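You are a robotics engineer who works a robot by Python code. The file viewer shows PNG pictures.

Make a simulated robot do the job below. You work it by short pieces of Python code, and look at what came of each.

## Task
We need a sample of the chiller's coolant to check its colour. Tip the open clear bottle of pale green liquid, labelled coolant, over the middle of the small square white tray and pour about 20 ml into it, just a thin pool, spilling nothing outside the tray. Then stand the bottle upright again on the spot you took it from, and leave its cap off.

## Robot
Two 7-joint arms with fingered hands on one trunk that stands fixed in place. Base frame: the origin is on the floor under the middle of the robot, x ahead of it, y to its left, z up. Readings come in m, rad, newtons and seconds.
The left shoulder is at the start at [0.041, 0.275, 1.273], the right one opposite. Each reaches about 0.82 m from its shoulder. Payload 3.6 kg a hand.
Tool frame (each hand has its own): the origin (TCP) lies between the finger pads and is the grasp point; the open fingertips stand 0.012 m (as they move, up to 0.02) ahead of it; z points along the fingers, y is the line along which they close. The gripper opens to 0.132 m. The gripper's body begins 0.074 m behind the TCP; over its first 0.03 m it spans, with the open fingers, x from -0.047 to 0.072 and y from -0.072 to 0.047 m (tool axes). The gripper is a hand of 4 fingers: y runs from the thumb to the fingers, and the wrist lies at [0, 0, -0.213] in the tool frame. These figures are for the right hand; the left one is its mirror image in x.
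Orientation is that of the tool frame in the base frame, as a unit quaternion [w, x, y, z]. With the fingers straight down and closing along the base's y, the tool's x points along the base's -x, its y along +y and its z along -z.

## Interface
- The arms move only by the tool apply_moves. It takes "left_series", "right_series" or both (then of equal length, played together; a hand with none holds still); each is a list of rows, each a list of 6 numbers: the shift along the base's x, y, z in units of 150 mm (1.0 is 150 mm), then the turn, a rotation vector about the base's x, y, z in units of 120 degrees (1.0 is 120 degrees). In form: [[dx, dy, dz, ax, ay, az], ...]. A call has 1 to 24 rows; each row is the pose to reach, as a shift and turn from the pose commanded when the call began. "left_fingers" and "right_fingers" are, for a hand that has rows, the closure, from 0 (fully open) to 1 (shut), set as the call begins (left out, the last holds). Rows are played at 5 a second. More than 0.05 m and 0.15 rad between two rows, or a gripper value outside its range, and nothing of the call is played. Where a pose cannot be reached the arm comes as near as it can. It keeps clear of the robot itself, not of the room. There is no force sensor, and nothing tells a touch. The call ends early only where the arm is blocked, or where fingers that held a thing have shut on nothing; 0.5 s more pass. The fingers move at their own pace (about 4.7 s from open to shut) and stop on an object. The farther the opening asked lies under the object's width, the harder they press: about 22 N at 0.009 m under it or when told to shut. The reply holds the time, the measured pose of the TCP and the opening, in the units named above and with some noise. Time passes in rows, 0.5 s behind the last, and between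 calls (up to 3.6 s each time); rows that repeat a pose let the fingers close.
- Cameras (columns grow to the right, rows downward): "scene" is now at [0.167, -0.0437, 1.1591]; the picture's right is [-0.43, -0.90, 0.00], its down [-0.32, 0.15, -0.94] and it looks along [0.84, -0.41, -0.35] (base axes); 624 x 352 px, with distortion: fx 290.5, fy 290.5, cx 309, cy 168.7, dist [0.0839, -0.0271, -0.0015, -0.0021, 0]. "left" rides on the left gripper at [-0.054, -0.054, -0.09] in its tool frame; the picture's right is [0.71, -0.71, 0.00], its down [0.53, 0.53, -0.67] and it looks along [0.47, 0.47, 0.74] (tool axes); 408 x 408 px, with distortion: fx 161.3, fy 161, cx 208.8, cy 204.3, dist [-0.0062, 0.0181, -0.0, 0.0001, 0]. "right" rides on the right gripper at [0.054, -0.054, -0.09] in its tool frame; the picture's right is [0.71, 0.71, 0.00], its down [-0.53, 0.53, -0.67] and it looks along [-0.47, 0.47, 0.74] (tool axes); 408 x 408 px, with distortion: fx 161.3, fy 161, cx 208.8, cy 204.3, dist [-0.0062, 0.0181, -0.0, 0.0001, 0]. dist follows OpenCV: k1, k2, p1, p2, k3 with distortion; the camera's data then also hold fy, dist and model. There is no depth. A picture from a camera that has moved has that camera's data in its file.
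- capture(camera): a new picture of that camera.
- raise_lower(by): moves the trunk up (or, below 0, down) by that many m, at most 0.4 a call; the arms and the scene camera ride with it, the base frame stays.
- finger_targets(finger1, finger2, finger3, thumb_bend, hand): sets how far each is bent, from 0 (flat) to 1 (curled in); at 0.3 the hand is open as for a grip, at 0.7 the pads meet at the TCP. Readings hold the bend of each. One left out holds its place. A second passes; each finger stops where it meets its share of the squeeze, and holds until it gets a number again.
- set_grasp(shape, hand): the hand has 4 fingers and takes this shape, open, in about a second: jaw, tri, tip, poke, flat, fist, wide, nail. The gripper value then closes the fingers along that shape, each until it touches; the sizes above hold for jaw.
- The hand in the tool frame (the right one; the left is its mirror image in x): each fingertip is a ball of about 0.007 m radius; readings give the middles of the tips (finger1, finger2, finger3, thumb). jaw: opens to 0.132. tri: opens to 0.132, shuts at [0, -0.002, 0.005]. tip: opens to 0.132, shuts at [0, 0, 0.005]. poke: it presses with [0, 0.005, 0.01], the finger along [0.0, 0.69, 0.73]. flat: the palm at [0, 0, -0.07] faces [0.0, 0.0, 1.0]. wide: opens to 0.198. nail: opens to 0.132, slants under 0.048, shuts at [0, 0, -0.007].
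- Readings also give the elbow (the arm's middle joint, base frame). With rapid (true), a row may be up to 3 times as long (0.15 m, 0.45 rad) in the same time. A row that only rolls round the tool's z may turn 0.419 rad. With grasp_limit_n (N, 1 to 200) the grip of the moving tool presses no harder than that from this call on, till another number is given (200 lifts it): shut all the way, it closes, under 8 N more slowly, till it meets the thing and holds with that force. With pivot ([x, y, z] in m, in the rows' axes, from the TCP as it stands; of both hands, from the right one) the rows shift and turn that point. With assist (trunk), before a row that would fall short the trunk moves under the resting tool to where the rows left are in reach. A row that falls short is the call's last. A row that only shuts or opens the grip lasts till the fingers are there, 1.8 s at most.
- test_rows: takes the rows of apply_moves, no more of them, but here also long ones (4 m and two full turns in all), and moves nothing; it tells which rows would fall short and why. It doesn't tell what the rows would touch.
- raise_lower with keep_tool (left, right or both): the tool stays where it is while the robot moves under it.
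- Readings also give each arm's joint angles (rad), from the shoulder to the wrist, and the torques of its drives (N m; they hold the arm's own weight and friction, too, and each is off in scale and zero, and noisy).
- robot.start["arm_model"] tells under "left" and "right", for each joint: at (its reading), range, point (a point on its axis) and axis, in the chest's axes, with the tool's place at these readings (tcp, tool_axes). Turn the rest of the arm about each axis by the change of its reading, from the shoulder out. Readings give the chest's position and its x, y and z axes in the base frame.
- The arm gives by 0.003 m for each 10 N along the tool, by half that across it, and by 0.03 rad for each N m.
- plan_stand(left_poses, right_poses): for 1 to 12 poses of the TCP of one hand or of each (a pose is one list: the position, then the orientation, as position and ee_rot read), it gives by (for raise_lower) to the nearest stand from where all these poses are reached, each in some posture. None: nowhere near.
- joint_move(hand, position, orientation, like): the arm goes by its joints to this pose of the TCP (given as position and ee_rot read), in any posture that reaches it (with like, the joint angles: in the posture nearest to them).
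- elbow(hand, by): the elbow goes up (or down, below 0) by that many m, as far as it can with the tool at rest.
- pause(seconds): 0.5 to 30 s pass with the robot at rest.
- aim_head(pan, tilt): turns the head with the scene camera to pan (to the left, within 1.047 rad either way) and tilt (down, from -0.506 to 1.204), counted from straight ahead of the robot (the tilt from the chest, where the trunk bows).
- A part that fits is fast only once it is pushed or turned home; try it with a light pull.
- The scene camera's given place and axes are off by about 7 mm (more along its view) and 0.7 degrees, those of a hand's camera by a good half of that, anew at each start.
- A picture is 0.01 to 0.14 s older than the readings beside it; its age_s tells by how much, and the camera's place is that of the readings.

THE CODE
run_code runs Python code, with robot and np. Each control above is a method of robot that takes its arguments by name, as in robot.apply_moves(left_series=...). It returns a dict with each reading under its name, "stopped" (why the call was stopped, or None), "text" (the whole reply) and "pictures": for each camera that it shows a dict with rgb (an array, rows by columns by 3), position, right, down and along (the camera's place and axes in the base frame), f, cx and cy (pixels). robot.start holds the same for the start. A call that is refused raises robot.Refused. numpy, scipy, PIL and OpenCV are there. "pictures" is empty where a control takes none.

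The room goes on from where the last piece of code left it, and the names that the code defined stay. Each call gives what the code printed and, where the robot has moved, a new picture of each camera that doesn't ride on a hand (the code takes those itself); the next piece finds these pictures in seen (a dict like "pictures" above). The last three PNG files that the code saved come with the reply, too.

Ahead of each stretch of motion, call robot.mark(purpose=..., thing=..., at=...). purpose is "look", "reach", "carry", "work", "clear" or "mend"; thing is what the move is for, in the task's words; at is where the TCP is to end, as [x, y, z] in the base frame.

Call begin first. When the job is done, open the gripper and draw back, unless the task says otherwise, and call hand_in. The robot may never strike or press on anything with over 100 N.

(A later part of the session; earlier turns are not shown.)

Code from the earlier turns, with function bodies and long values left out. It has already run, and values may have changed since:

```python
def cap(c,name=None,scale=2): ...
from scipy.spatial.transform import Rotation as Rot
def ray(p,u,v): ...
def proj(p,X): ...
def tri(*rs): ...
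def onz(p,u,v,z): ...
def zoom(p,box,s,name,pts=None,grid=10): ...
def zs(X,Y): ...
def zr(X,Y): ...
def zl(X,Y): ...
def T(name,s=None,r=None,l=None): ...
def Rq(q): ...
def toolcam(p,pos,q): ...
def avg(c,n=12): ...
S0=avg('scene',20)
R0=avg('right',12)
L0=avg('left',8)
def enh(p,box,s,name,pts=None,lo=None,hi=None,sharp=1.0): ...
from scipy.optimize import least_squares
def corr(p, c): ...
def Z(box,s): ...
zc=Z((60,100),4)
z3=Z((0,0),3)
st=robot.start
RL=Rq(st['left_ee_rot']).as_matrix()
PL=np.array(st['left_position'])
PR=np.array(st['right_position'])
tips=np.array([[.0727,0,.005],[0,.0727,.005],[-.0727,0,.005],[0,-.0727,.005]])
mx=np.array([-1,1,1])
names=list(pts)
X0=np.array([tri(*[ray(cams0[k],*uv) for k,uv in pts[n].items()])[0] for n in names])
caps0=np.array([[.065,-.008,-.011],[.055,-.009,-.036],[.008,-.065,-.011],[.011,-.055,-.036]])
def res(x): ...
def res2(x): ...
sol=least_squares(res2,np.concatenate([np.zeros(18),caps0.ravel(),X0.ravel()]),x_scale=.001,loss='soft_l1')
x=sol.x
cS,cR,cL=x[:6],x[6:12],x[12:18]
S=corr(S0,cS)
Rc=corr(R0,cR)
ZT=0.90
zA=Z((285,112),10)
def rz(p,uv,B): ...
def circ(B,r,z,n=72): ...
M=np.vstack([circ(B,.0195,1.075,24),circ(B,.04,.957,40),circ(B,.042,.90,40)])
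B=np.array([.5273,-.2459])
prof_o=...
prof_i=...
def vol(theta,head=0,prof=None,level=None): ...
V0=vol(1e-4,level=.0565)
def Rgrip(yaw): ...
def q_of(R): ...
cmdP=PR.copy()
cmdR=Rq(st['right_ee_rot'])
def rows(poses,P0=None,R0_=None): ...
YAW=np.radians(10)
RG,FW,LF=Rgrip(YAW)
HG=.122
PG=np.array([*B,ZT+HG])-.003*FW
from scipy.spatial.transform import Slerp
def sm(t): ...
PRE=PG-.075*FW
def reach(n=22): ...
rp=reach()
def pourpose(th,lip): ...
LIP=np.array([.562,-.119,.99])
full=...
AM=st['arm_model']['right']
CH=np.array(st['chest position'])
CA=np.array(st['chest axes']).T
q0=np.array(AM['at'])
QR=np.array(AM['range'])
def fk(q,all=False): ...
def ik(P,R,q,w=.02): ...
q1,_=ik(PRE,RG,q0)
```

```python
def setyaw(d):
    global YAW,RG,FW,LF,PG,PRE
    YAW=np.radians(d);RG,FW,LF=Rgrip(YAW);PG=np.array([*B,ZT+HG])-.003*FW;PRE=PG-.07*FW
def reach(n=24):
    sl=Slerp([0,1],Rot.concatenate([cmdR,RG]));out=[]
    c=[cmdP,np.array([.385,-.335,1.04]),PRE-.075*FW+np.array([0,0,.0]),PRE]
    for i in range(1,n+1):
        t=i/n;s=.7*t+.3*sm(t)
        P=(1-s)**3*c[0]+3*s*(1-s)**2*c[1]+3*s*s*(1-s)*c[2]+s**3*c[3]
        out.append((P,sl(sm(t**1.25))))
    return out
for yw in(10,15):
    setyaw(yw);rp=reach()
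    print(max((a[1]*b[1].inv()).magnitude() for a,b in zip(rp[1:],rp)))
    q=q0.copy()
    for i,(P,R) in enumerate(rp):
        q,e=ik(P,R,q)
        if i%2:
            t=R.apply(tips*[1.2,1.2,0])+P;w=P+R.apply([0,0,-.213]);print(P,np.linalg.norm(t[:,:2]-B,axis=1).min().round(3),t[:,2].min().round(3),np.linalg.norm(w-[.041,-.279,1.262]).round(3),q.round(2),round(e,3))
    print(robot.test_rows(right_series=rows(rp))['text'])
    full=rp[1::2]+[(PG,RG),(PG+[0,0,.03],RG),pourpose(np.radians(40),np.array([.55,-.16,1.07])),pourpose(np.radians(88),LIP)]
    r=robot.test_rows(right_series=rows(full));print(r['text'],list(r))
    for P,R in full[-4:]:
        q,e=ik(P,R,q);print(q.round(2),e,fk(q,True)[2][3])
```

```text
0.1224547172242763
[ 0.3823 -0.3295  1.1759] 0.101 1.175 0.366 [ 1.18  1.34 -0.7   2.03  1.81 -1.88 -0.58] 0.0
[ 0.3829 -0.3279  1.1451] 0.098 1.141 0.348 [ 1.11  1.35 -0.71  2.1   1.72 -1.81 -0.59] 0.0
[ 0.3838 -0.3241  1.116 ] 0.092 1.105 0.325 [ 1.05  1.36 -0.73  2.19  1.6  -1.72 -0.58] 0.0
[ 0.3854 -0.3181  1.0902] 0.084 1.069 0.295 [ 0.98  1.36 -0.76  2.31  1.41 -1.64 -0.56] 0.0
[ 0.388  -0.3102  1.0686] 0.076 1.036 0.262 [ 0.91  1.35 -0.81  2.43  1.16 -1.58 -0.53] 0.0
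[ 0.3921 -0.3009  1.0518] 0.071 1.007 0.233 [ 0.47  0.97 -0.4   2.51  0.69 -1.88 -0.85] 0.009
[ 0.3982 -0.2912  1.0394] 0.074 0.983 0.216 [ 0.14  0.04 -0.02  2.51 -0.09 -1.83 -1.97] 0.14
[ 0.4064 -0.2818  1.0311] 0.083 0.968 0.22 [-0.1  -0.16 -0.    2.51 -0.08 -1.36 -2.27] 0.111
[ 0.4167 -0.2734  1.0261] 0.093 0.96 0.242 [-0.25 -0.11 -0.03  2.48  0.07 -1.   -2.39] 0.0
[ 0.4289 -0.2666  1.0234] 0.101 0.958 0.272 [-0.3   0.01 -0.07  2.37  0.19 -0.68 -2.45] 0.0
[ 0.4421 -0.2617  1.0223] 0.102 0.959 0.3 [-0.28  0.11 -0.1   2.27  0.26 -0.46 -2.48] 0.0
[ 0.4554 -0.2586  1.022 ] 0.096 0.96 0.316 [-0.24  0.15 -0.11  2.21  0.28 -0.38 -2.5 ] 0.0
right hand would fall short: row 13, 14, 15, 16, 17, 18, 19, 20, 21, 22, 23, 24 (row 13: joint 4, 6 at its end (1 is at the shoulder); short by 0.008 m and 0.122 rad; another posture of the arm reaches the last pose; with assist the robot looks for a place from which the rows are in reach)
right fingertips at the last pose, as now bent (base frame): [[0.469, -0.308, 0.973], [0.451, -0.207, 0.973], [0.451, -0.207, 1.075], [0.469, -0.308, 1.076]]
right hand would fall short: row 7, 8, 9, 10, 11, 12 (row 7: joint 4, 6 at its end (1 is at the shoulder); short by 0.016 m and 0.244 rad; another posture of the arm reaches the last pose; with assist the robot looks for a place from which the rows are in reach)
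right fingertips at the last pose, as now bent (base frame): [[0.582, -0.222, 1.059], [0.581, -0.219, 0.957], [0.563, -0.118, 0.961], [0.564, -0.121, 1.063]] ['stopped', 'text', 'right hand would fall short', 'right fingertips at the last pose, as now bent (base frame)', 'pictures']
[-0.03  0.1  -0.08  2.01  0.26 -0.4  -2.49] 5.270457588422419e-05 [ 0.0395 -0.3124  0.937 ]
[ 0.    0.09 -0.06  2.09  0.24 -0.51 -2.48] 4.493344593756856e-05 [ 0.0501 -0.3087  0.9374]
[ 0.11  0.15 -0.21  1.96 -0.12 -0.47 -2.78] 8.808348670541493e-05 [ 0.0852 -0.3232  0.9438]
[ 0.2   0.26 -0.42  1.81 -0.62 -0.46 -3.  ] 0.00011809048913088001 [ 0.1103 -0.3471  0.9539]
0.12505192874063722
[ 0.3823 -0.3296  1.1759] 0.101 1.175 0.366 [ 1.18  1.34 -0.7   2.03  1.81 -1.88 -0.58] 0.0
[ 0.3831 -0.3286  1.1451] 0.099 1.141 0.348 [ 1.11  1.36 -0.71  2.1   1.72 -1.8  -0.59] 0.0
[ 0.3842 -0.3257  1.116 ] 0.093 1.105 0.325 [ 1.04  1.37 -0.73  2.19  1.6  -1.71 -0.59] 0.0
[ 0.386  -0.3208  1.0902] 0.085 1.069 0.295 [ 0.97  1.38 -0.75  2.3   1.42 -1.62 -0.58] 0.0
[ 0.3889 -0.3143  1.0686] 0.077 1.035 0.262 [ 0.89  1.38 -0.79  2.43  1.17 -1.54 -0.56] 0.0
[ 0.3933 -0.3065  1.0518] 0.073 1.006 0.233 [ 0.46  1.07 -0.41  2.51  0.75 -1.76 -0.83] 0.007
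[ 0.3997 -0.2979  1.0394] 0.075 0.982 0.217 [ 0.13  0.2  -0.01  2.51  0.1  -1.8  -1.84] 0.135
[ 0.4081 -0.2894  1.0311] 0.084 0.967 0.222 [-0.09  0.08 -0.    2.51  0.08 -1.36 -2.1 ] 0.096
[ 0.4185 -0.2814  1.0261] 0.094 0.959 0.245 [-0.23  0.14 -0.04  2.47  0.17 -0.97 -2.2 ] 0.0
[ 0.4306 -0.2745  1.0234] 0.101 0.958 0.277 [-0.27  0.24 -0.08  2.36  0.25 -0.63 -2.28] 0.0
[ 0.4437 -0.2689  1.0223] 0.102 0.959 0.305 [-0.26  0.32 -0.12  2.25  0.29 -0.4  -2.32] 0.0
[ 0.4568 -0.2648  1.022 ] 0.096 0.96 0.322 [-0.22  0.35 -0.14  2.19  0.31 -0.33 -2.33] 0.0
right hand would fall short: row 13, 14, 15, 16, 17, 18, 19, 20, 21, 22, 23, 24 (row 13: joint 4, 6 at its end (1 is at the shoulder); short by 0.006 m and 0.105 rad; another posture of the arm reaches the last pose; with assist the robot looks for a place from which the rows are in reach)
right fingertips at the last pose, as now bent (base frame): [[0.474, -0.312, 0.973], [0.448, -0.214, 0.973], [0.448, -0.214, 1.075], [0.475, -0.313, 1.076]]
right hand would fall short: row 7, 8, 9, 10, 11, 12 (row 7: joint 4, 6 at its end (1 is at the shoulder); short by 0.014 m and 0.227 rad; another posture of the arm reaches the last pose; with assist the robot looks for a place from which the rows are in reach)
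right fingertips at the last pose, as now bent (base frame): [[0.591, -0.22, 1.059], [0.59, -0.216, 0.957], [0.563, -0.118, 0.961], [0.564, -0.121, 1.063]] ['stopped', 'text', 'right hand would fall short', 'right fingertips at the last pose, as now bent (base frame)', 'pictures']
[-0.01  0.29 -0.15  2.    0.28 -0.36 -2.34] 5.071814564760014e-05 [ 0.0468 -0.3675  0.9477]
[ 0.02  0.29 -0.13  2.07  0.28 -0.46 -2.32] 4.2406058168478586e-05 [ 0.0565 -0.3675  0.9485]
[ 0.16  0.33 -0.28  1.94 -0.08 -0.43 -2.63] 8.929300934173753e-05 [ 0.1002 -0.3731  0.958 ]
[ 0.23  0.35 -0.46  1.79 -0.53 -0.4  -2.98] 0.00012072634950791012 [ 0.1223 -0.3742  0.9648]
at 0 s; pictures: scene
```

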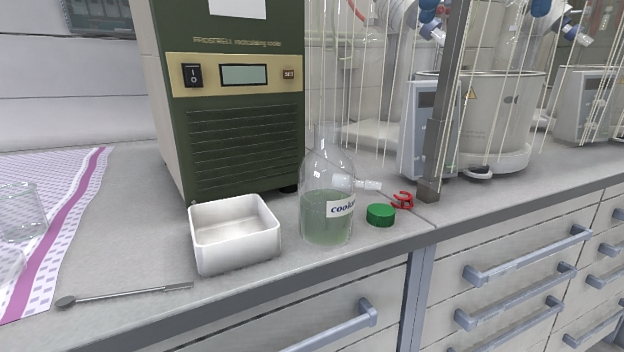

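```python
def reach(n=24,dl=20,dy=0):
    sl=Slerp([0,1],Rot.concatenate([cmdR,RG]));out=[]
    c=[cmdP,np.array([.41,-.34+dy,1.05]),PRE-.05*FW+np.array([0,dy/2,.0]),PRE]
    for i in range(1,n+1):
        t=i/n;s=.7*t+.3*sm(t);u=.3*t+.7*sm(t**1.15)
        P=(1-s)**3*c[0]+3*s*(1-s)**2*c[1]+3*s*s*(1-s)*c[2]+s**3*c[3]
        R=sl(u);z=R.apply([0,0,1]);ax=np.cross(z,[0,1,0]);ax/=np.linalg.norm(ax)
        out.append((P,Rot.from_rotvec(ax*np.radians(dl)*np.sin(np.pi*u))*R))
    return out
setyaw(18)
for dl,dy in((20,0),(25,-.02),(30,-.03)):
    rp=reach(24,dl,dy)
    print(dl,dy,max((a[1]*b[1].inv()).magnitude() for a,b in zip(rp[1:],rp)))
    q=q0.copy()
    for i,(P,R) in enumerate(rp):
        q,e=ik(P,R,q)
        if i%2:
            t=R.apply(tips*[1.2,1.2,0])+P;w=P+R.apply([0,0,-.213]);print(P,np.linalg.norm(t[:,:2]-B,axis=1).min().round(3),t[:,2].min().round(3),np.linalg.norm(w-[.041,-.279,1.262]).round(3),q.round(2),round(e,3))
    print(robot.test_rows(right_series=rows(rp))['text'])
    full=rp[1::2]+[(PG,RG),(PG+[0,0,.03],RG),pourpose(np.radians(40),np.array([.55,-.16,1.07])),pourpose(np.radians(88),LIP)]
    r=robot.test_rows(right_series=rows(full));print(r['text'])
    for P,R in full[-4:]:
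        q,e=ik(P,R,q);print(q.round(2),e,fk(q,True)[2][3])
```

```text
20 0 0.12206516652790375
[ 0.3868 -0.3305  1.1776] 0.098 1.173 0.364 [ 1.16  1.37 -0.67  2.04  1.79 -1.84 -0.62] 0.0
[ 0.3921 -0.3301  1.1482] 0.092 1.137 0.344 [ 1.05  1.41 -0.65  2.11  1.71 -1.69 -0.69] 0.0
[ 0.3972 -0.3277  1.12  ] 0.084 1.098 0.321 [ 0.91  1.47 -0.62  2.2   1.61 -1.5  -0.76] 0.0
[ 0.4023 -0.3231  1.0946] 0.076 1.06 0.296 [ 0.75  1.54 -0.6   2.29  1.48 -1.25 -0.84] 0.0
[ 0.4073 -0.3166  1.0729] 0.069 1.024 0.275 [ 0.58  1.6  -0.59  2.37  1.27 -0.97 -0.9 ] 0.0
[ 0.4126 -0.3087  1.0555] 0.069 0.994 0.262 [ 0.4   1.6  -0.58  2.41  0.94 -0.75 -0.89] 0.0
[ 0.4184 -0.3     1.0424] 0.076 0.973 0.259 [ 0.21  1.5  -0.52  2.43  0.54 -0.65 -0.87] 0.0
[ 0.4249 -0.2914  1.0331] 0.085 0.961 0.265 [ 0.06  1.34 -0.48  2.4   0.18 -0.6  -0.92] 0.0
[ 0.4324 -0.2836  1.0272] 0.094 0.957 0.278 [-0.02  1.17 -0.46  2.36 -0.11 -0.56 -1.  ] 0.0
[ 0.4406 -0.277   1.0239] 0.098 0.957 0.295 [-0.08  1.   -0.44  2.29 -0.34 -0.48 -1.06] 0.0
[ 0.4493 -0.2719  1.0224] 0.098 0.958 0.313 [-0.11  0.86 -0.41  2.23 -0.52 -0.4  -1.1 ] 0.0
[ 0.4579 -0.2685  1.022 ] 0.096 0.96 0.326 [-0.11  0.76 -0.38  2.18 -0.62 -0.34 -1.11] 0.0
every row is in reach
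right fingertips at the last pose, as now bent (base frame): [[0.478, -0.315, 0.973], [0.446, -0.218, 0.973], [0.446, -0.218, 1.075], [0.478, -0.316, 1.076]]
every row is in reach
right fingertips at the last pose, as now bent (base frame): [[0.596, -0.218, 1.059], [0.595, -0.215, 0.957], [0.563, -0.118, 0.961], [0.564, -0.121, 1.063]]
[ 0.12  0.71 -0.47  1.99 -0.56 -0.37 -1.14] 6.747080861813903e-05 [ 0.0833 -0.4758  1.0085]
[ 0.17  0.79 -0.49  2.07 -0.46 -0.46 -1.15] 7.468097073279998e-05 [ 0.0969 -0.4929  1.0271]
[ 0.41  0.8  -0.75  1.93 -0.64 -0.58 -1.57] 0.00011802673917066378 [ 0.1612 -0.4835  1.0483]
[ 0.59  0.77 -1.02  1.79 -0.83 -0.71 -2.12] 0.0001413261528806766 [ 0.2043 -0.4645  1.0628]
25 -0.02 0.1254413742166588
[ 0.3868 -0.334   1.1776] 0.101 1.173 0.364 [ 1.15  1.38 -0.66  2.03  1.8  -1.83 -0.64] 0.0
[ 0.3921 -0.3368  1.1482] 0.098 1.137 0.346 [ 1.02  1.44 -0.63  2.1   1.73 -1.67 -0.72] 0.0
[ 0.3972 -0.3369  1.12  ] 0.092 1.098 0.325 [ 0.86  1.52 -0.59  2.18  1.65 -1.44 -0.83] 0.0
[ 0.4023 -0.334   1.0946] 0.085 1.059 0.304 [ 0.67  1.6  -0.56  2.26  1.56 -1.14 -0.95] 0.0
[ 0.4073 -0.3281  1.0729] 0.078 1.022 0.288 [ 0.49  1.68 -0.56  2.32  1.4  -0.81 -1.05] 0.0
[ 0.4126 -0.3199  1.0555] 0.077 0.992 0.278 [ 0.32  1.68 -0.55  2.35  1.1  -0.55 -1.05] 0.0
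[ 0.4184 -0.3102  1.0424] 0.081 0.971 0.276 [ 0.1   1.55 -0.44  2.36  0.69 -0.46 -1.02] 0.0
[ 0.4249 -0.2999  1.0331] 0.089 0.959 0.279 [-0.03  1.34 -0.37  2.35  0.36 -0.45 -1.1 ] 0.0
[ 0.4324 -0.2899  1.0272] 0.095 0.956 0.287 [-0.09  1.13 -0.35  2.32  0.08 -0.44 -1.2 ] 0.0
[ 0.4406 -0.281   1.0239] 0.099 0.956 0.3 [-0.13  0.94 -0.34  2.27 -0.14 -0.4  -1.29] 0.0
[ 0.4493 -0.2738  1.0224] 0.098 0.958 0.314 [-0.15  0.78 -0.33  2.22 -0.3  -0.34 -1.36] 0.0
[ 0.4579 -0.2685  1.022 ] 0.096 0.96 0.326 [-0.15  0.68 -0.31  2.17 -0.39 -0.29 -1.4 ] 0.0
every row is in reach
right fingertips at the last pose, as now bent (base frame): [[0.478, -0.315, 0.973], [0.446, -0.218, 0.973], [0.446, -0.218, 1.075], [0.478, -0.316, 1.076]]
every row is in reach
right fingertips at the last pose, as now bent (base frame): [[0.596, -0.218, 1.059], [0.595, -0.215, 0.957], [0.563, -0.118, 0.961], [0.564, -0.121, 1.063]]
[ 0.08  0.63 -0.39  1.99 -0.36 -0.32 -1.41] 5.671451911889208e-05 [ 0.0724 -0.4562  0.9918]
[ 0.12  0.69 -0.4   2.07 -0.29 -0.41 -1.41] 5.835189529819827e-05 [ 0.0849 -0.4722  1.0061]
[ 0.34  0.71 -0.62  1.93 -0.55 -0.51 -1.77] 8.426130718925438e-05 [ 0.1455 -0.4667  1.0242]
[ 0.5   0.71 -0.89  1.79 -0.81 -0.63 -2.25] 0.00010884643269383906 [ 0.1867 -0.455   1.0401]
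30 -0.03 0.1293293084423747
[ 0.3868 -0.3357  1.1776] 0.102 1.173 0.365 [ 1.14  1.39 -0.66  2.03  1.8  -1.83 -0.65] 0.0
[ 0.3921 -0.3401  1.1482] 0.101 1.136 0.348 [ 1.    1.46 -0.62  2.1   1.75 -1.64 -0.75] 0.0
[ 0.3972 -0.3415  1.12  ] 0.096 1.097 0.329 [ 0.82  1.55 -0.57  2.16  1.69 -1.39 -0.88] 0.0
[ 0.4023 -0.3394  1.0946] 0.09 1.058 0.312 [ 0.61  1.65 -0.53  2.23  1.64 -1.06 -1.05] 0.0
[ 0.4073 -0.3339  1.0729] 0.084 1.021 0.3 [ 0.42  1.72 -0.53  2.27  1.56 -0.7  -1.22] 0.0
[ 0.4126 -0.3255  1.0555] 0.082 0.99 0.295 [ 0.28  1.72 -0.55  2.29  1.35 -0.4  -1.31] 0.0
[ 0.4184 -0.3153  1.0424] 0.086 0.969 0.293 [ 0.06  1.57 -0.42  2.29  0.94 -0.31 -1.27] 0.0
[ 0.4249 -0.3041  1.0331] 0.092 0.958 0.294 [-0.07  1.33 -0.31  2.29  0.61 -0.34 -1.35] 0.0
[ 0.4324 -0.2931  1.0272] 0.098 0.955 0.296 [-0.13  1.1  -0.27  2.28  0.34 -0.36 -1.47] 0.0
[ 0.4406 -0.2831  1.0239] 0.1 0.956 0.304 [-0.16  0.88 -0.27  2.26  0.12 -0.35 -1.57] 0.0
[ 0.4493 -0.2748  1.0224] 0.099 0.958 0.316 [-0.18  0.71 -0.26  2.21 -0.05 -0.31 -1.66] 0.0
[ 0.4579 -0.2685  1.022 ] 0.096 0.96 0.326 [-0.17  0.6  -0.26  2.17 -0.14 -0.26 -1.7 ] 0.0
every row is in reach
right fingertips at the last pose, as now bent (base frame): [[0.478, -0.315, 0.973], [0.446, -0.218, 0.973], [0.446, -0.218, 1.075], [0.478, -0.316, 1.076]]
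every row is in reach
right fingertips at the last pose, as now bent (base frame): [[0.596, -0.218, 1.059], [0.595, -0.215, 0.957], [0.563, -0.118, 0.961], [0.564, -0.121, 1.063]]
[ 0.05  0.54 -0.32  1.99 -0.12 -0.3  -1.71] 5.264113632722623e-05 [ 0.0639 -0.4361  0.978 ]
[ 0.08  0.59 -0.31  2.06 -0.08 -0.39 -1.7 ] 4.4756722775723674e-05 [ 0.0747 -0.4485  0.9872]
[ 0.27  0.61 -0.5   1.92 -0.4  -0.45 -2.03] 7.932425511896927e-05 [ 0.1301 -0.444   1.0007]
[ 0.4   0.62 -0.74  1.78 -0.76 -0.53 -2.43] 8.377482379538987e-05 [ 0.166  -0.4381  1.0143]
at 0 s; pictures: scene
```

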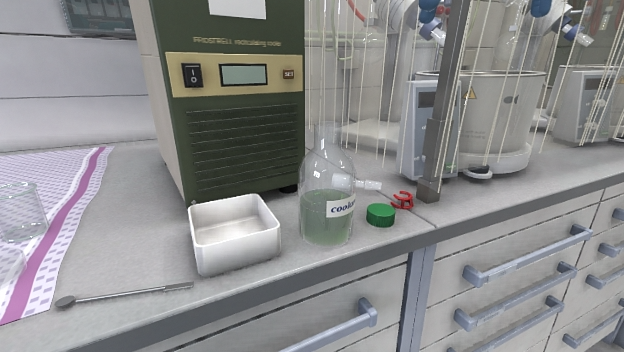

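```python
def show(r):
    print(r['stopped'],{k:v for k,v in r.items() if k.startswith('right') or k in('clock','chest position')})
def go(poses,**kw):
    global cmdP,cmdR,last
    r=robot.apply_moves(right_series=rows(poses),**kw);last=r;show(r)
    if r['stopped'] is None: cmdP,cmdR=poses[-1][0].copy(),poses[-1][1]
    else: print(r['text'])
    print('err',np.array(r['right_position'])-poses[-1][0],np.degrees((Rq(r['right_ee_rot'])*poses[-1][1].inv()).as_rotvec()))
    return r
rp=reach(24,22,-.015)
t=robot.test_rows(right_series=rows(rp))['text'];print(t)
assert t.startswith('every')
robot.mark(purpose='reach',thing='coolant bottle',at=[float(v) for v in PG])
r=robot.finger_targets(finger1=.19,finger2=.19,finger3=.41,thumb_bend=.41,hand='right');show(r)
r=go(rp)
R1=avg('right',8);S1=avg('scene',8)
def model(B,z0=ZT):
    return np.vstack([circ(B,.0197,z0+.174,30),circ(B,.0197,z0+.141,30),circ(B,.0402,z0+.0565,60),circ(B,.041,z0,60)])
zoom(R1,(0,0,408,408),3,'a.png',pts=proj(corr(R1,cR),model(B)),grid=20)
```

```text
every row is in reach
right fingertips at the last pose, as now bent (base frame): [[0.478, -0.315, 0.973], [0.446, -0.218, 0.973], [0.446, -0.218, 1.075], [0.478, -0.316, 1.076]]
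None {'clock': 2.0, 'right_position': [0.3807, -0.3303, 1.2089], 'right_ee_rot': [-0.001, 0.0, 1.0, -0.001], 'right_gripper_width': 0.0866, 'right_shape': 'fingers', 'right_bend': [0.19, 0.19, 0.41, 0.35], 'right_fingertips': [[0.0837, 0.0005, -0.0011], [0.0003, 0.0842, -0.0016], [-0.0562, -0.0004, 0.0054], [-0.0001, -0.0575, 0.0059]], 'right_joint angles': [1.262, 1.339, -0.675, 1.976, 1.873, -1.957, -0.572], 'right_joint torques': [10.23, 3.92, 4.93, -0.63, -0.07, -0.04, 0.04], 'right_elbow': [0.2133, -0.5327, 1.306], 'chest position': [0.0029, -0.0007, 1.2471]}
None {'clock': 7.2, 'right_position': [0.4575, -0.2679, 1.0237], 'right_ee_rot': [0.687, -0.371, 0.603, -0.165], 'right_gripper_width': 0.0836, 'right_shape': 'fingers', 'right_bend': [0.19, 0.19, 0.41, 0.39], 'right_fingertips': [[0.0837, 0.0005, -0.0011], [0.0003, 0.0842, -0.0016], [-0.0562, -0.0004, 0.0054], [0.0002, -0.0517, 0.005]], 'right_joint angles': [-0.103, 0.796, -0.396, 2.192, -0.623, -0.36, -1.086], 'right_joint torques': [3.13, 5.7, 3.86, 4.54, -0.35, 0.29, -0.03], 'right_elbow': [0.0157, -0.4993, 1.0191], "right joints allow a turn about the tool's z of": [4.712, -2.793], 'chest position': [0.0029, -0.0006, 1.2472]}
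err [-0.0004  0.0006  0.0017] [-0.1386  0.0787  0.0971]
at 7 s; pictures: scene, a.png
```

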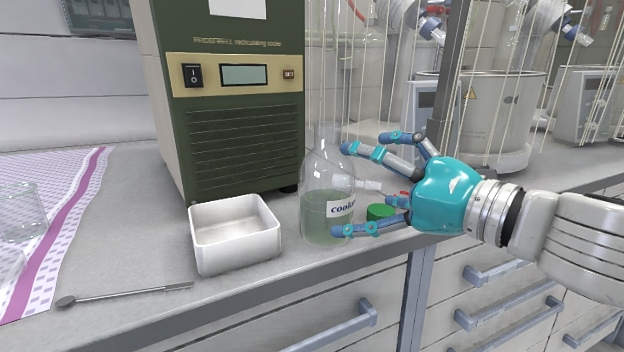

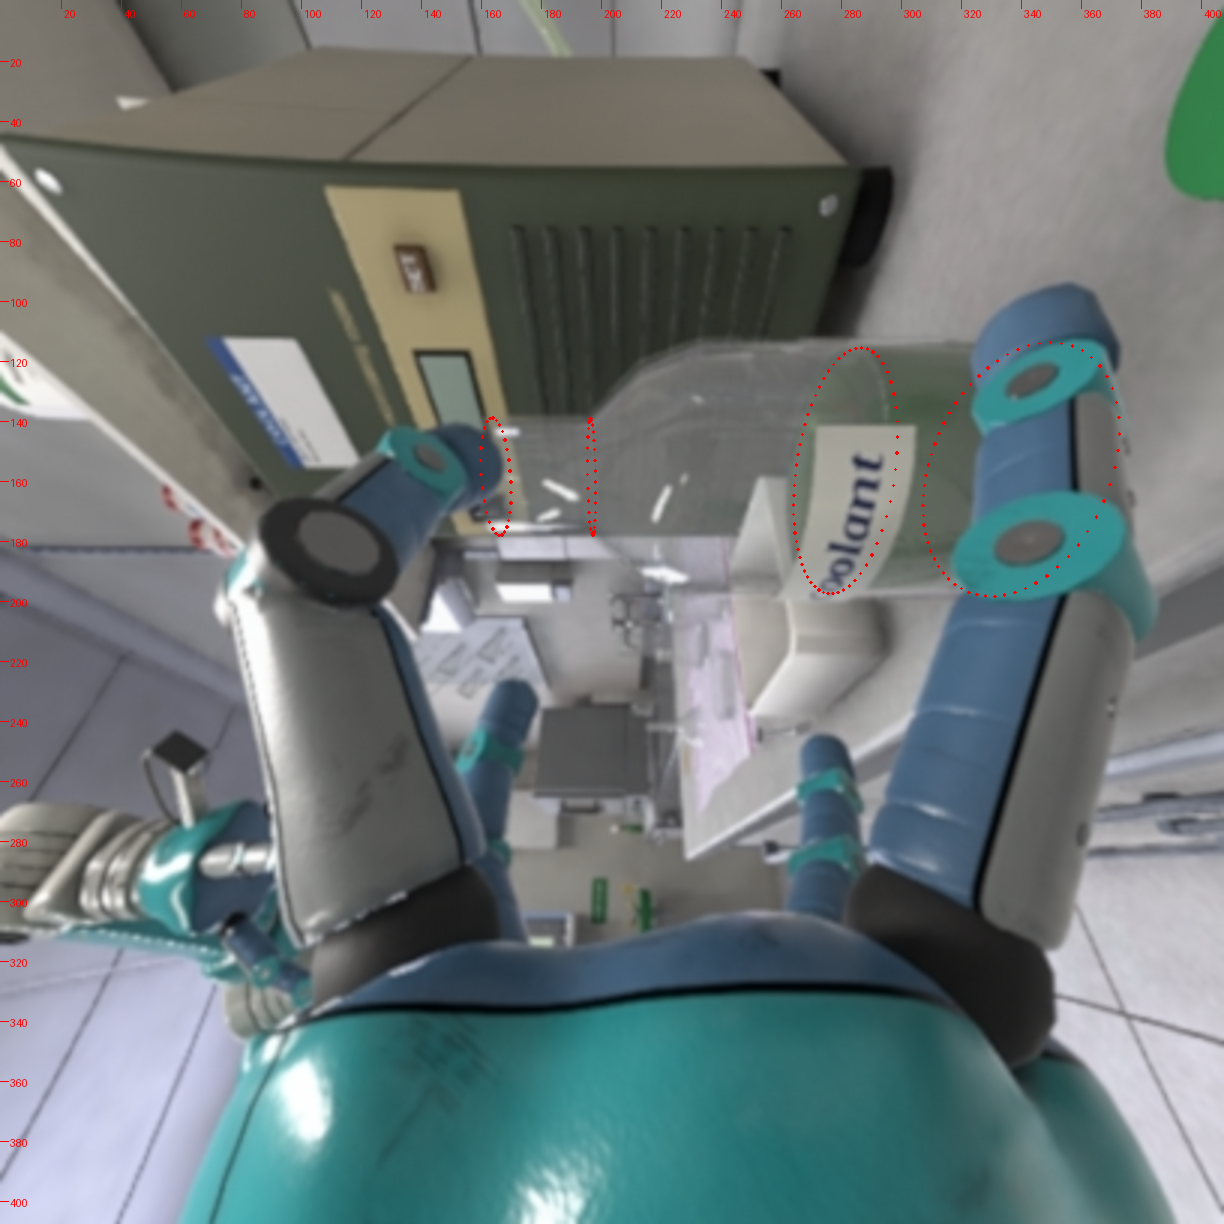

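```python
def outline(p,prof,O,ax,n=40):
    # silhouette points of a body of revolution
    h=np.linspace(prof[0,0],prof[-1,0],n);r=np.interp(h,*prof.T);dr=np.gradient(r,h);out=[]
    v=p['position']-O;vh=v@ax;vr=v-vh*ax;D=np.linalg.norm(vr);e1=vr/D;e2=np.cross(ax,e1)
    for hh,rr,dd in zip(h,r,dr):
        c=(rr+dd*(vh-hh))/D
        if abs(c)<1:
            for s in(1,-1): out.append(O+hh*ax+rr*(c*e1+s*np.sqrt(1-c*c)*e2))
    return np.array(out)
R1c=corr(R1,cR);S1c=corr(S1,cS);UP=np.array([0,0,1.])
enh(R1,(150,100,340,210),9,'a.png',lo=50,hi=170,sharp=1.5)
enh(R1,(150,100,340,210),9,'b.png',lo=50,hi=170,sharp=1.5,pts=proj(R1c,np.vstack([outline(R1c,prof_o,np.array([*B,ZT]),UP),model(B)])))
def tipsW(r): return Rq(r['right_ee_rot']).apply(np.array(r['right_fingertips']))+np.array(r['right_position'])
zoom(S1,(290,110,500,260),7,'c.png',pts=proj(S1c,tipsW(last)))
```

```text
at 7 s; pictures: a.png, b.png, c.png
```

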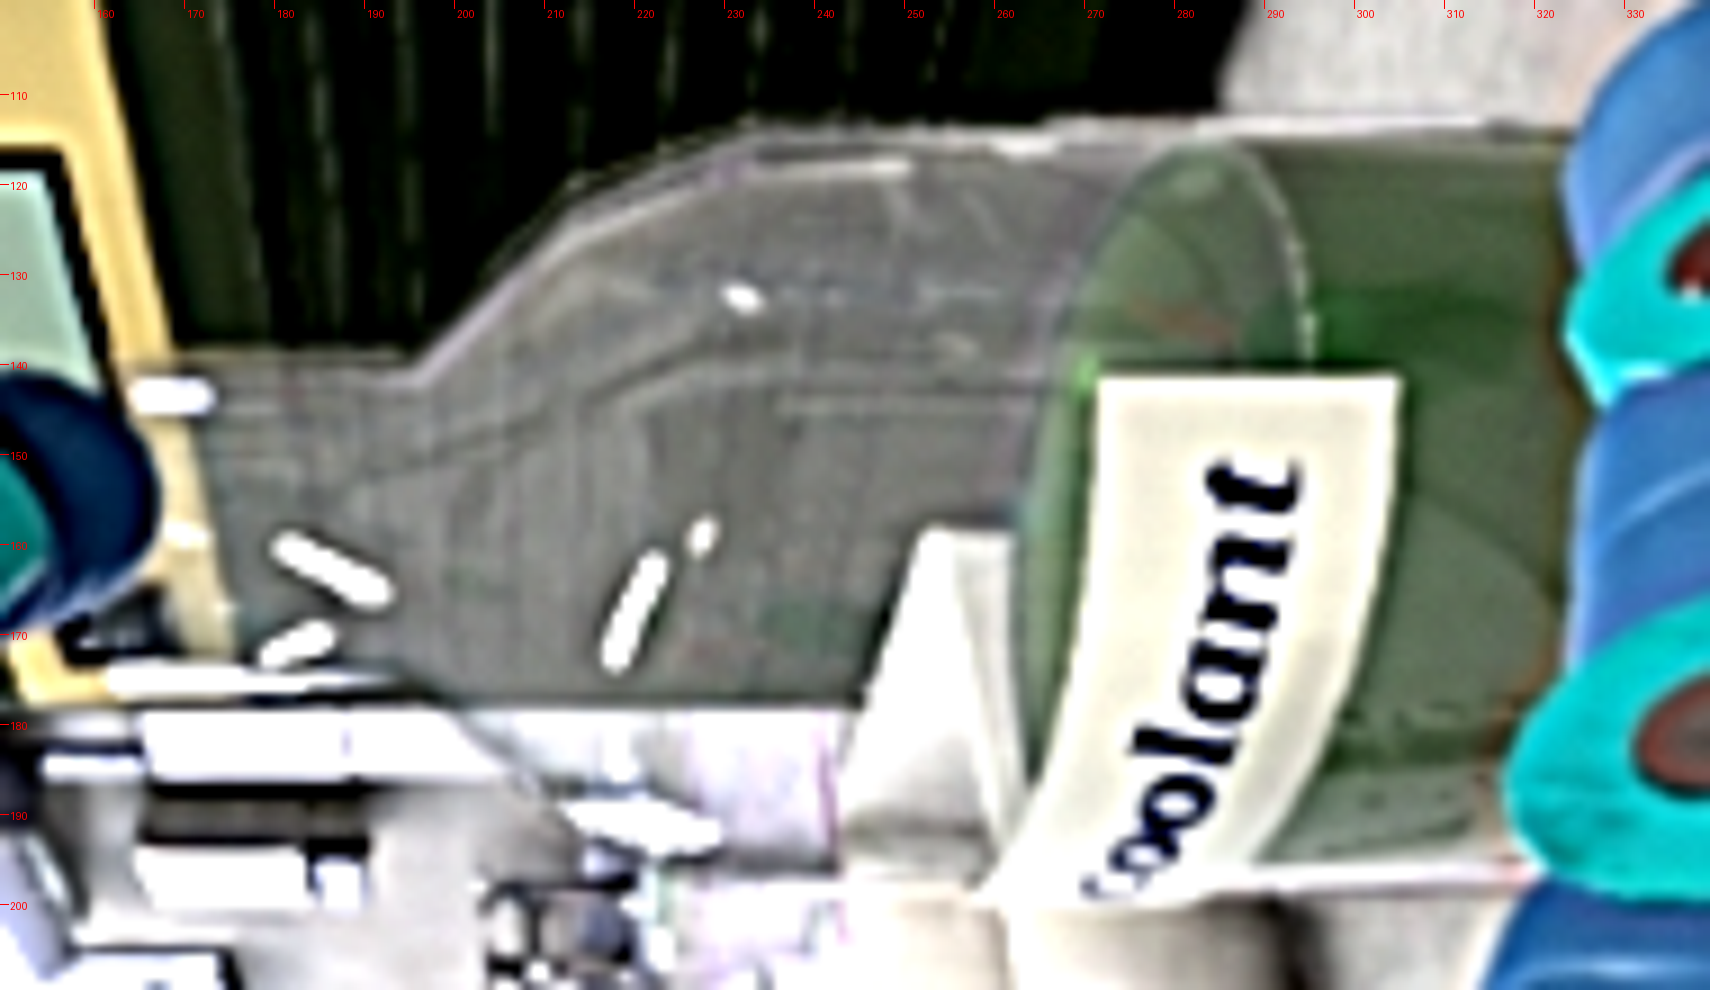

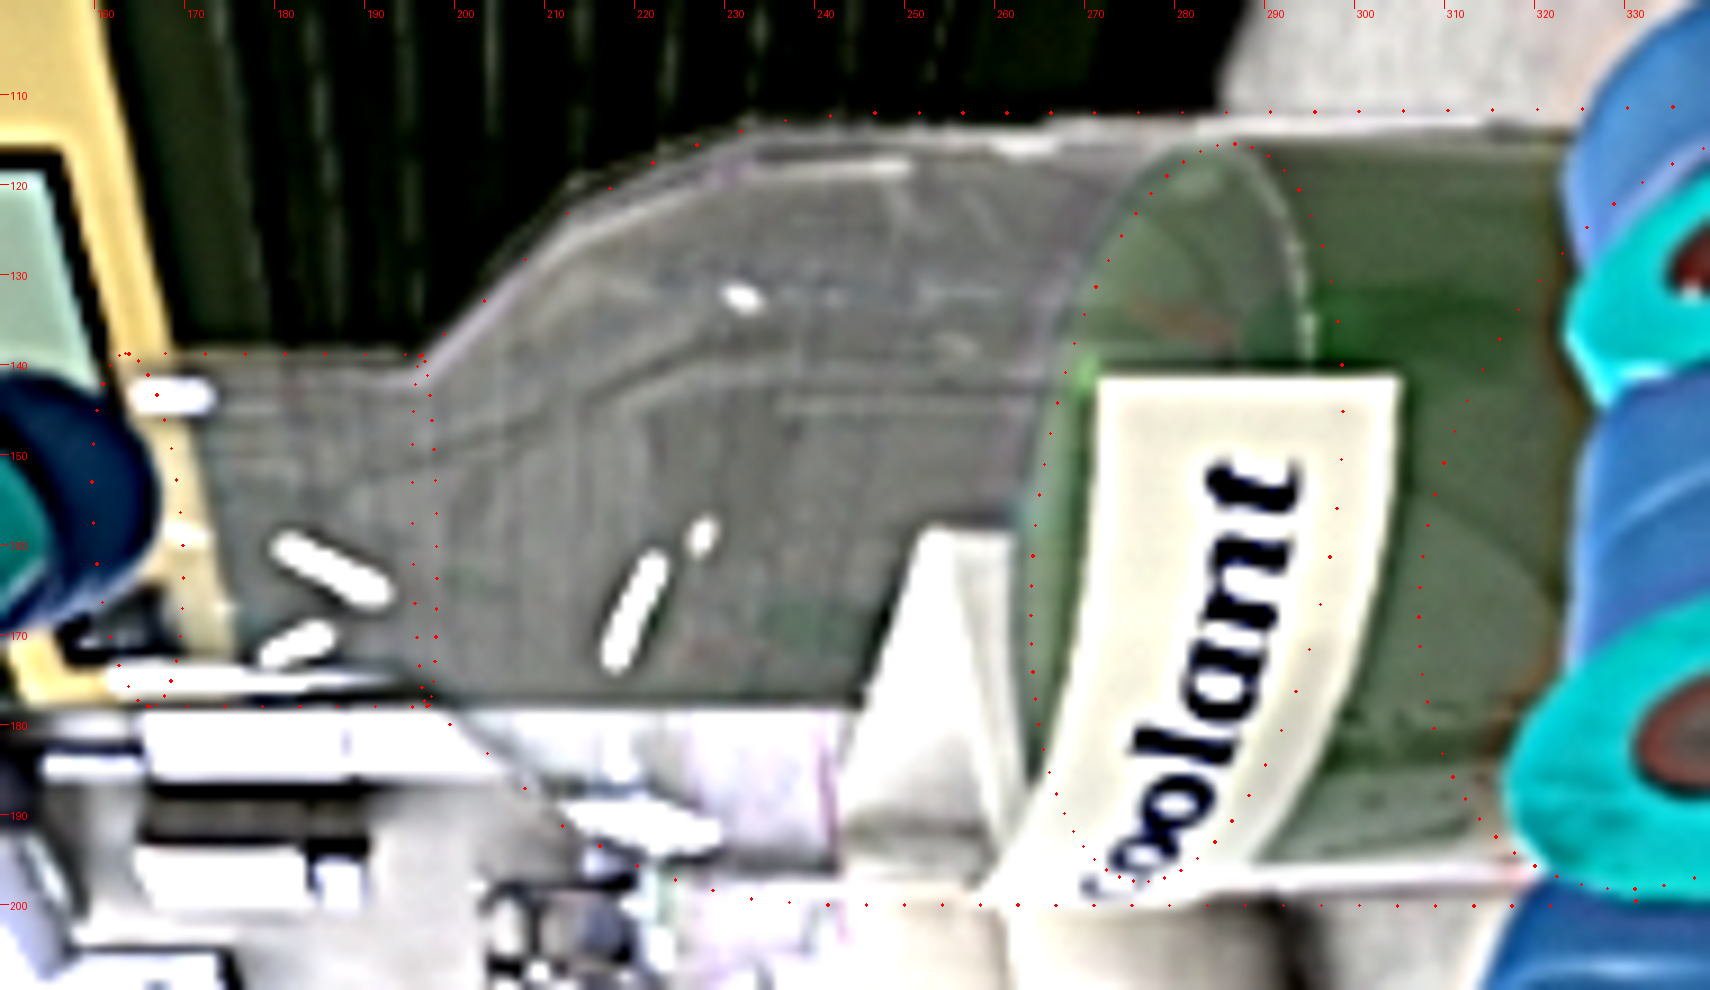

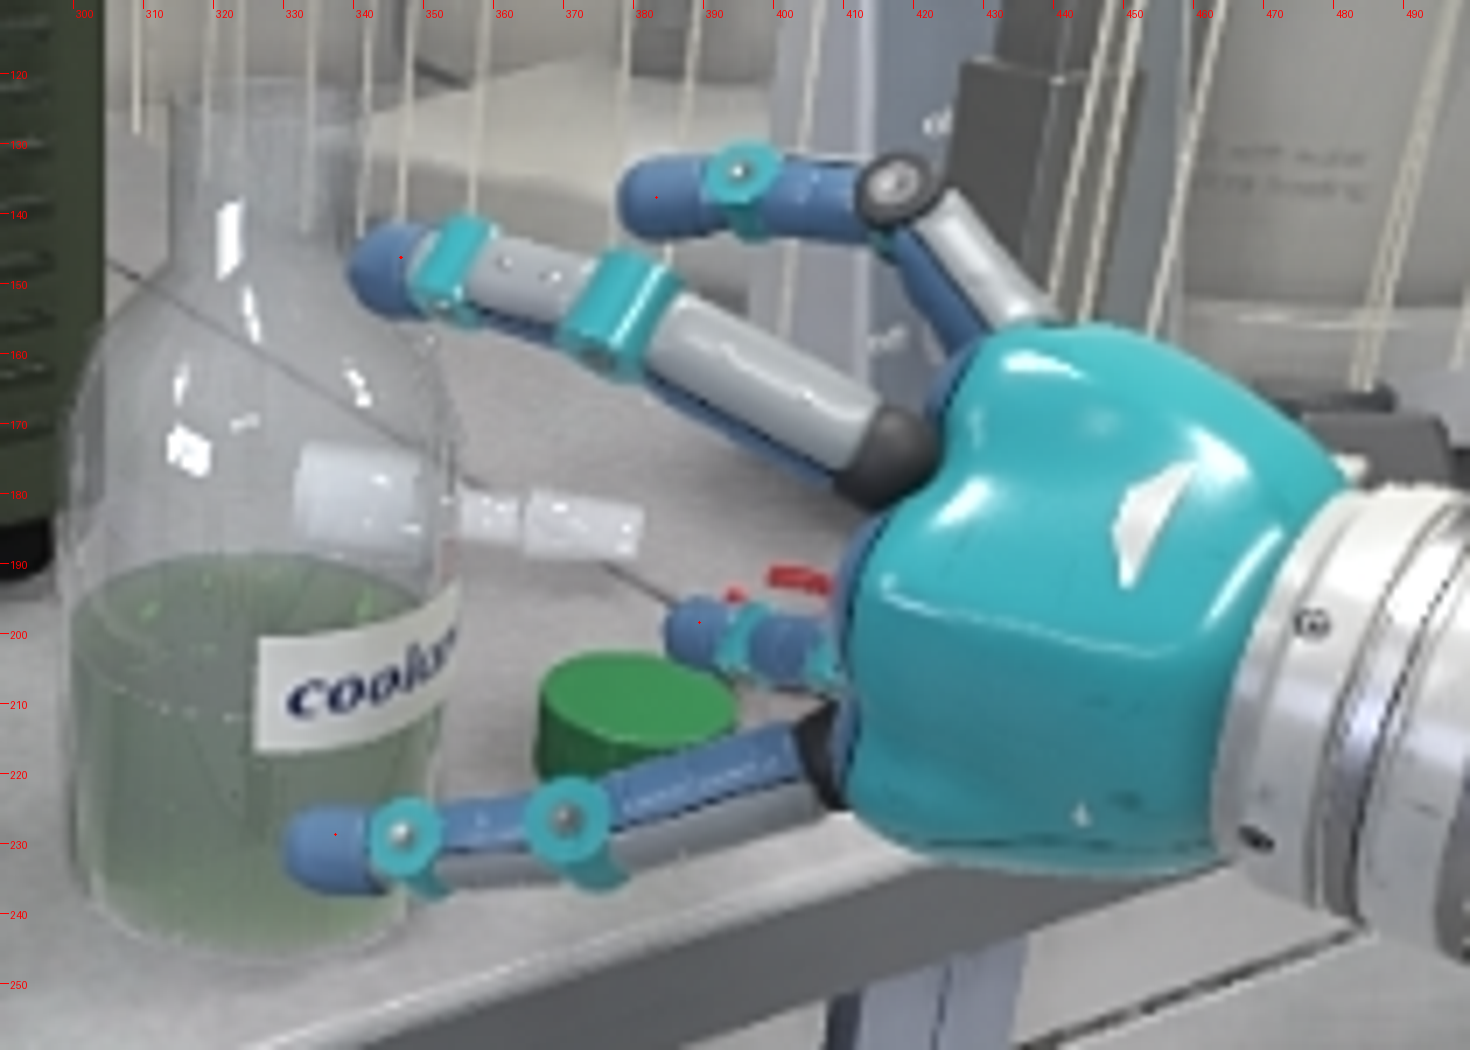

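```python
PG2=np.array([*B,1.024])-.0015*FW
P0=cmdP.copy()
r=go([(P0+(PG2-P0)*s,RG) for s in (.12,.32,.55,.75,.89,.97,1)])
R2=avg('right',8);S2=avg('scene',8)
zoom(R2,(0,0,408,408),3,'a.png',pts=proj(corr(R2,cR),model(B,.9027)),grid=20)
zoom(S2,(260,105,440,260),7,'c.png',pts=proj(corr(S2,cS),tipsW(last)))
```

```text
None {'clock': 9.0, 'right_position': [0.5247, -0.2464, 1.0267], 'right_ee_rot': [0.686, -0.372, 0.603, -0.164], 'right_gripper_width': 0.0836, 'right_shape': 'fingers', 'right_bend': [0.19, 0.19, 0.41, 0.39], 'right_fingertips': [[0.0837, 0.0005, -0.0011], [0.0003, 0.0842, -0.0016], [-0.0562, -0.0004, 0.0054], [0.0002, -0.0517, 0.005]], 'right_joint angles': [0.143, 0.754, -0.497, 2.014, -0.55, -0.401, -1.105], 'right_joint torques': [6.43, 5.39, 3.85, 4.12, -0.27, 0.2, -0.04], 'right_elbow': [0.0891, -0.4852, 1.0163], "right joints allow a turn about the tool's z of": [4.189, -2.793], 'chest position': [0.0028, -0.0007, 1.2472]}
err [-0.0012 -0.      0.0027] [-0.1907  0.2091  0.2262]
at 9 s; pictures: scene, a.png, c.png
```

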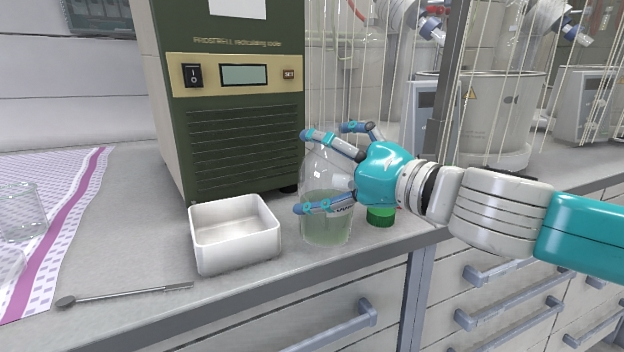

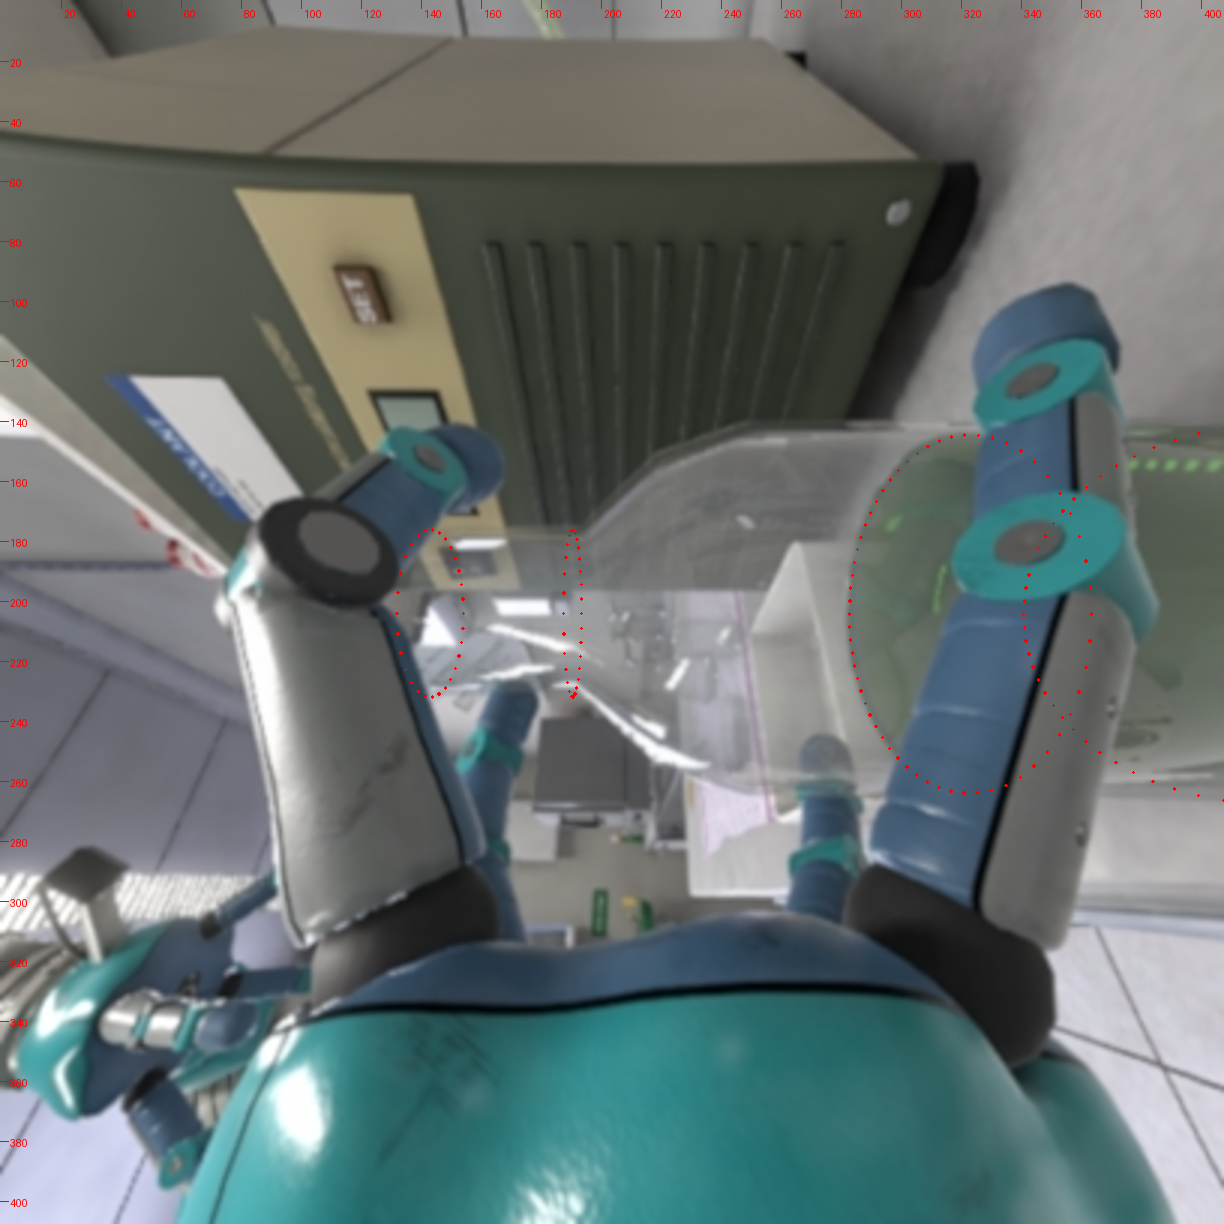

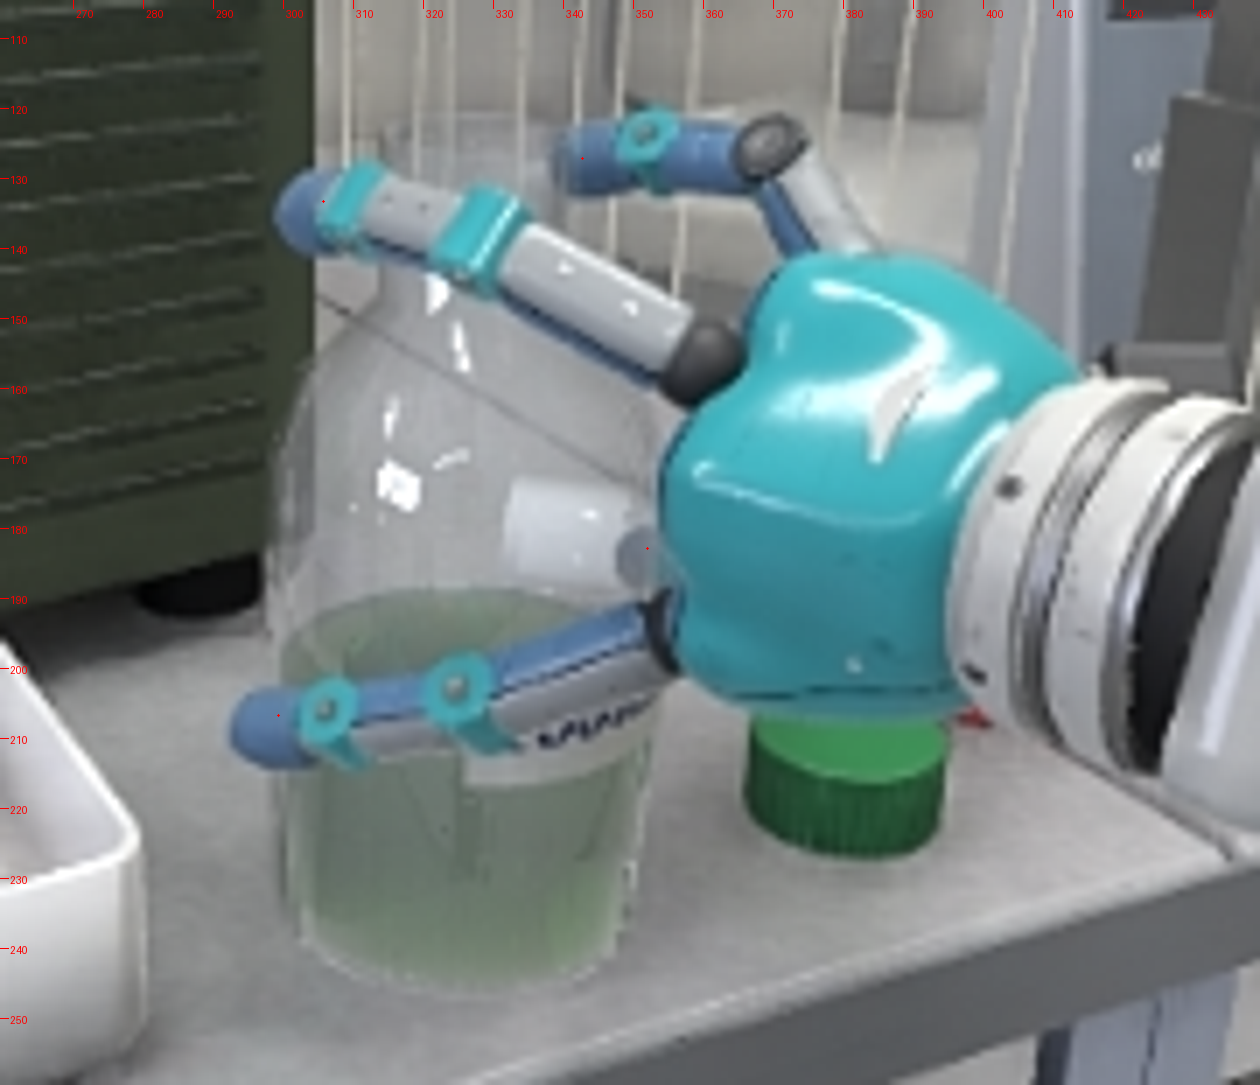

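```python
r=robot.finger_targets(finger1=.46,finger2=.46,finger3=.68,thumb_bend=.68,hand='right');show(r);last=r
R3=avg('right',8);S3=avg('scene',8)
zoom(R3,(0,0,408,408),3,'a.png',pts=proj(corr(R3,cR),model(B,.9027)),grid=20)
zoom(S3,(260,105,440,260),7,'c.png',pts=proj(corr(S3,cS),model(B)))
```

```text
None {'clock': 10.2, 'right_position': [0.5251, -0.2454, 1.0275], 'right_ee_rot': [0.687, -0.37, 0.603, -0.164], 'right_gripper_width': 0.0546, 'right_shape': 'fingers', 'right_bend': [0.35, 0.32, 0.5, 0.63], 'right_fingertips': [[0.0637, -0.0001, 0.0068], [-0.0001, 0.0691, 0.0049], [-0.0372, -0.0007, 0.01], [0.0002, -0.0259, 0.0098]], 'right_joint angles': [0.143, 0.752, -0.496, 2.016, -0.55, -0.401, -1.103], 'right_joint torques': [5.37, 5.01, 2.46, 4.0, -0.09, 0.47, -0.14], 'right_elbow': [0.0891, -0.4852, 1.0163], 'chest position': [0.0028, -0.0008, 1.2472]}
at 10 s; pictures: scene, a.png, c.png
```

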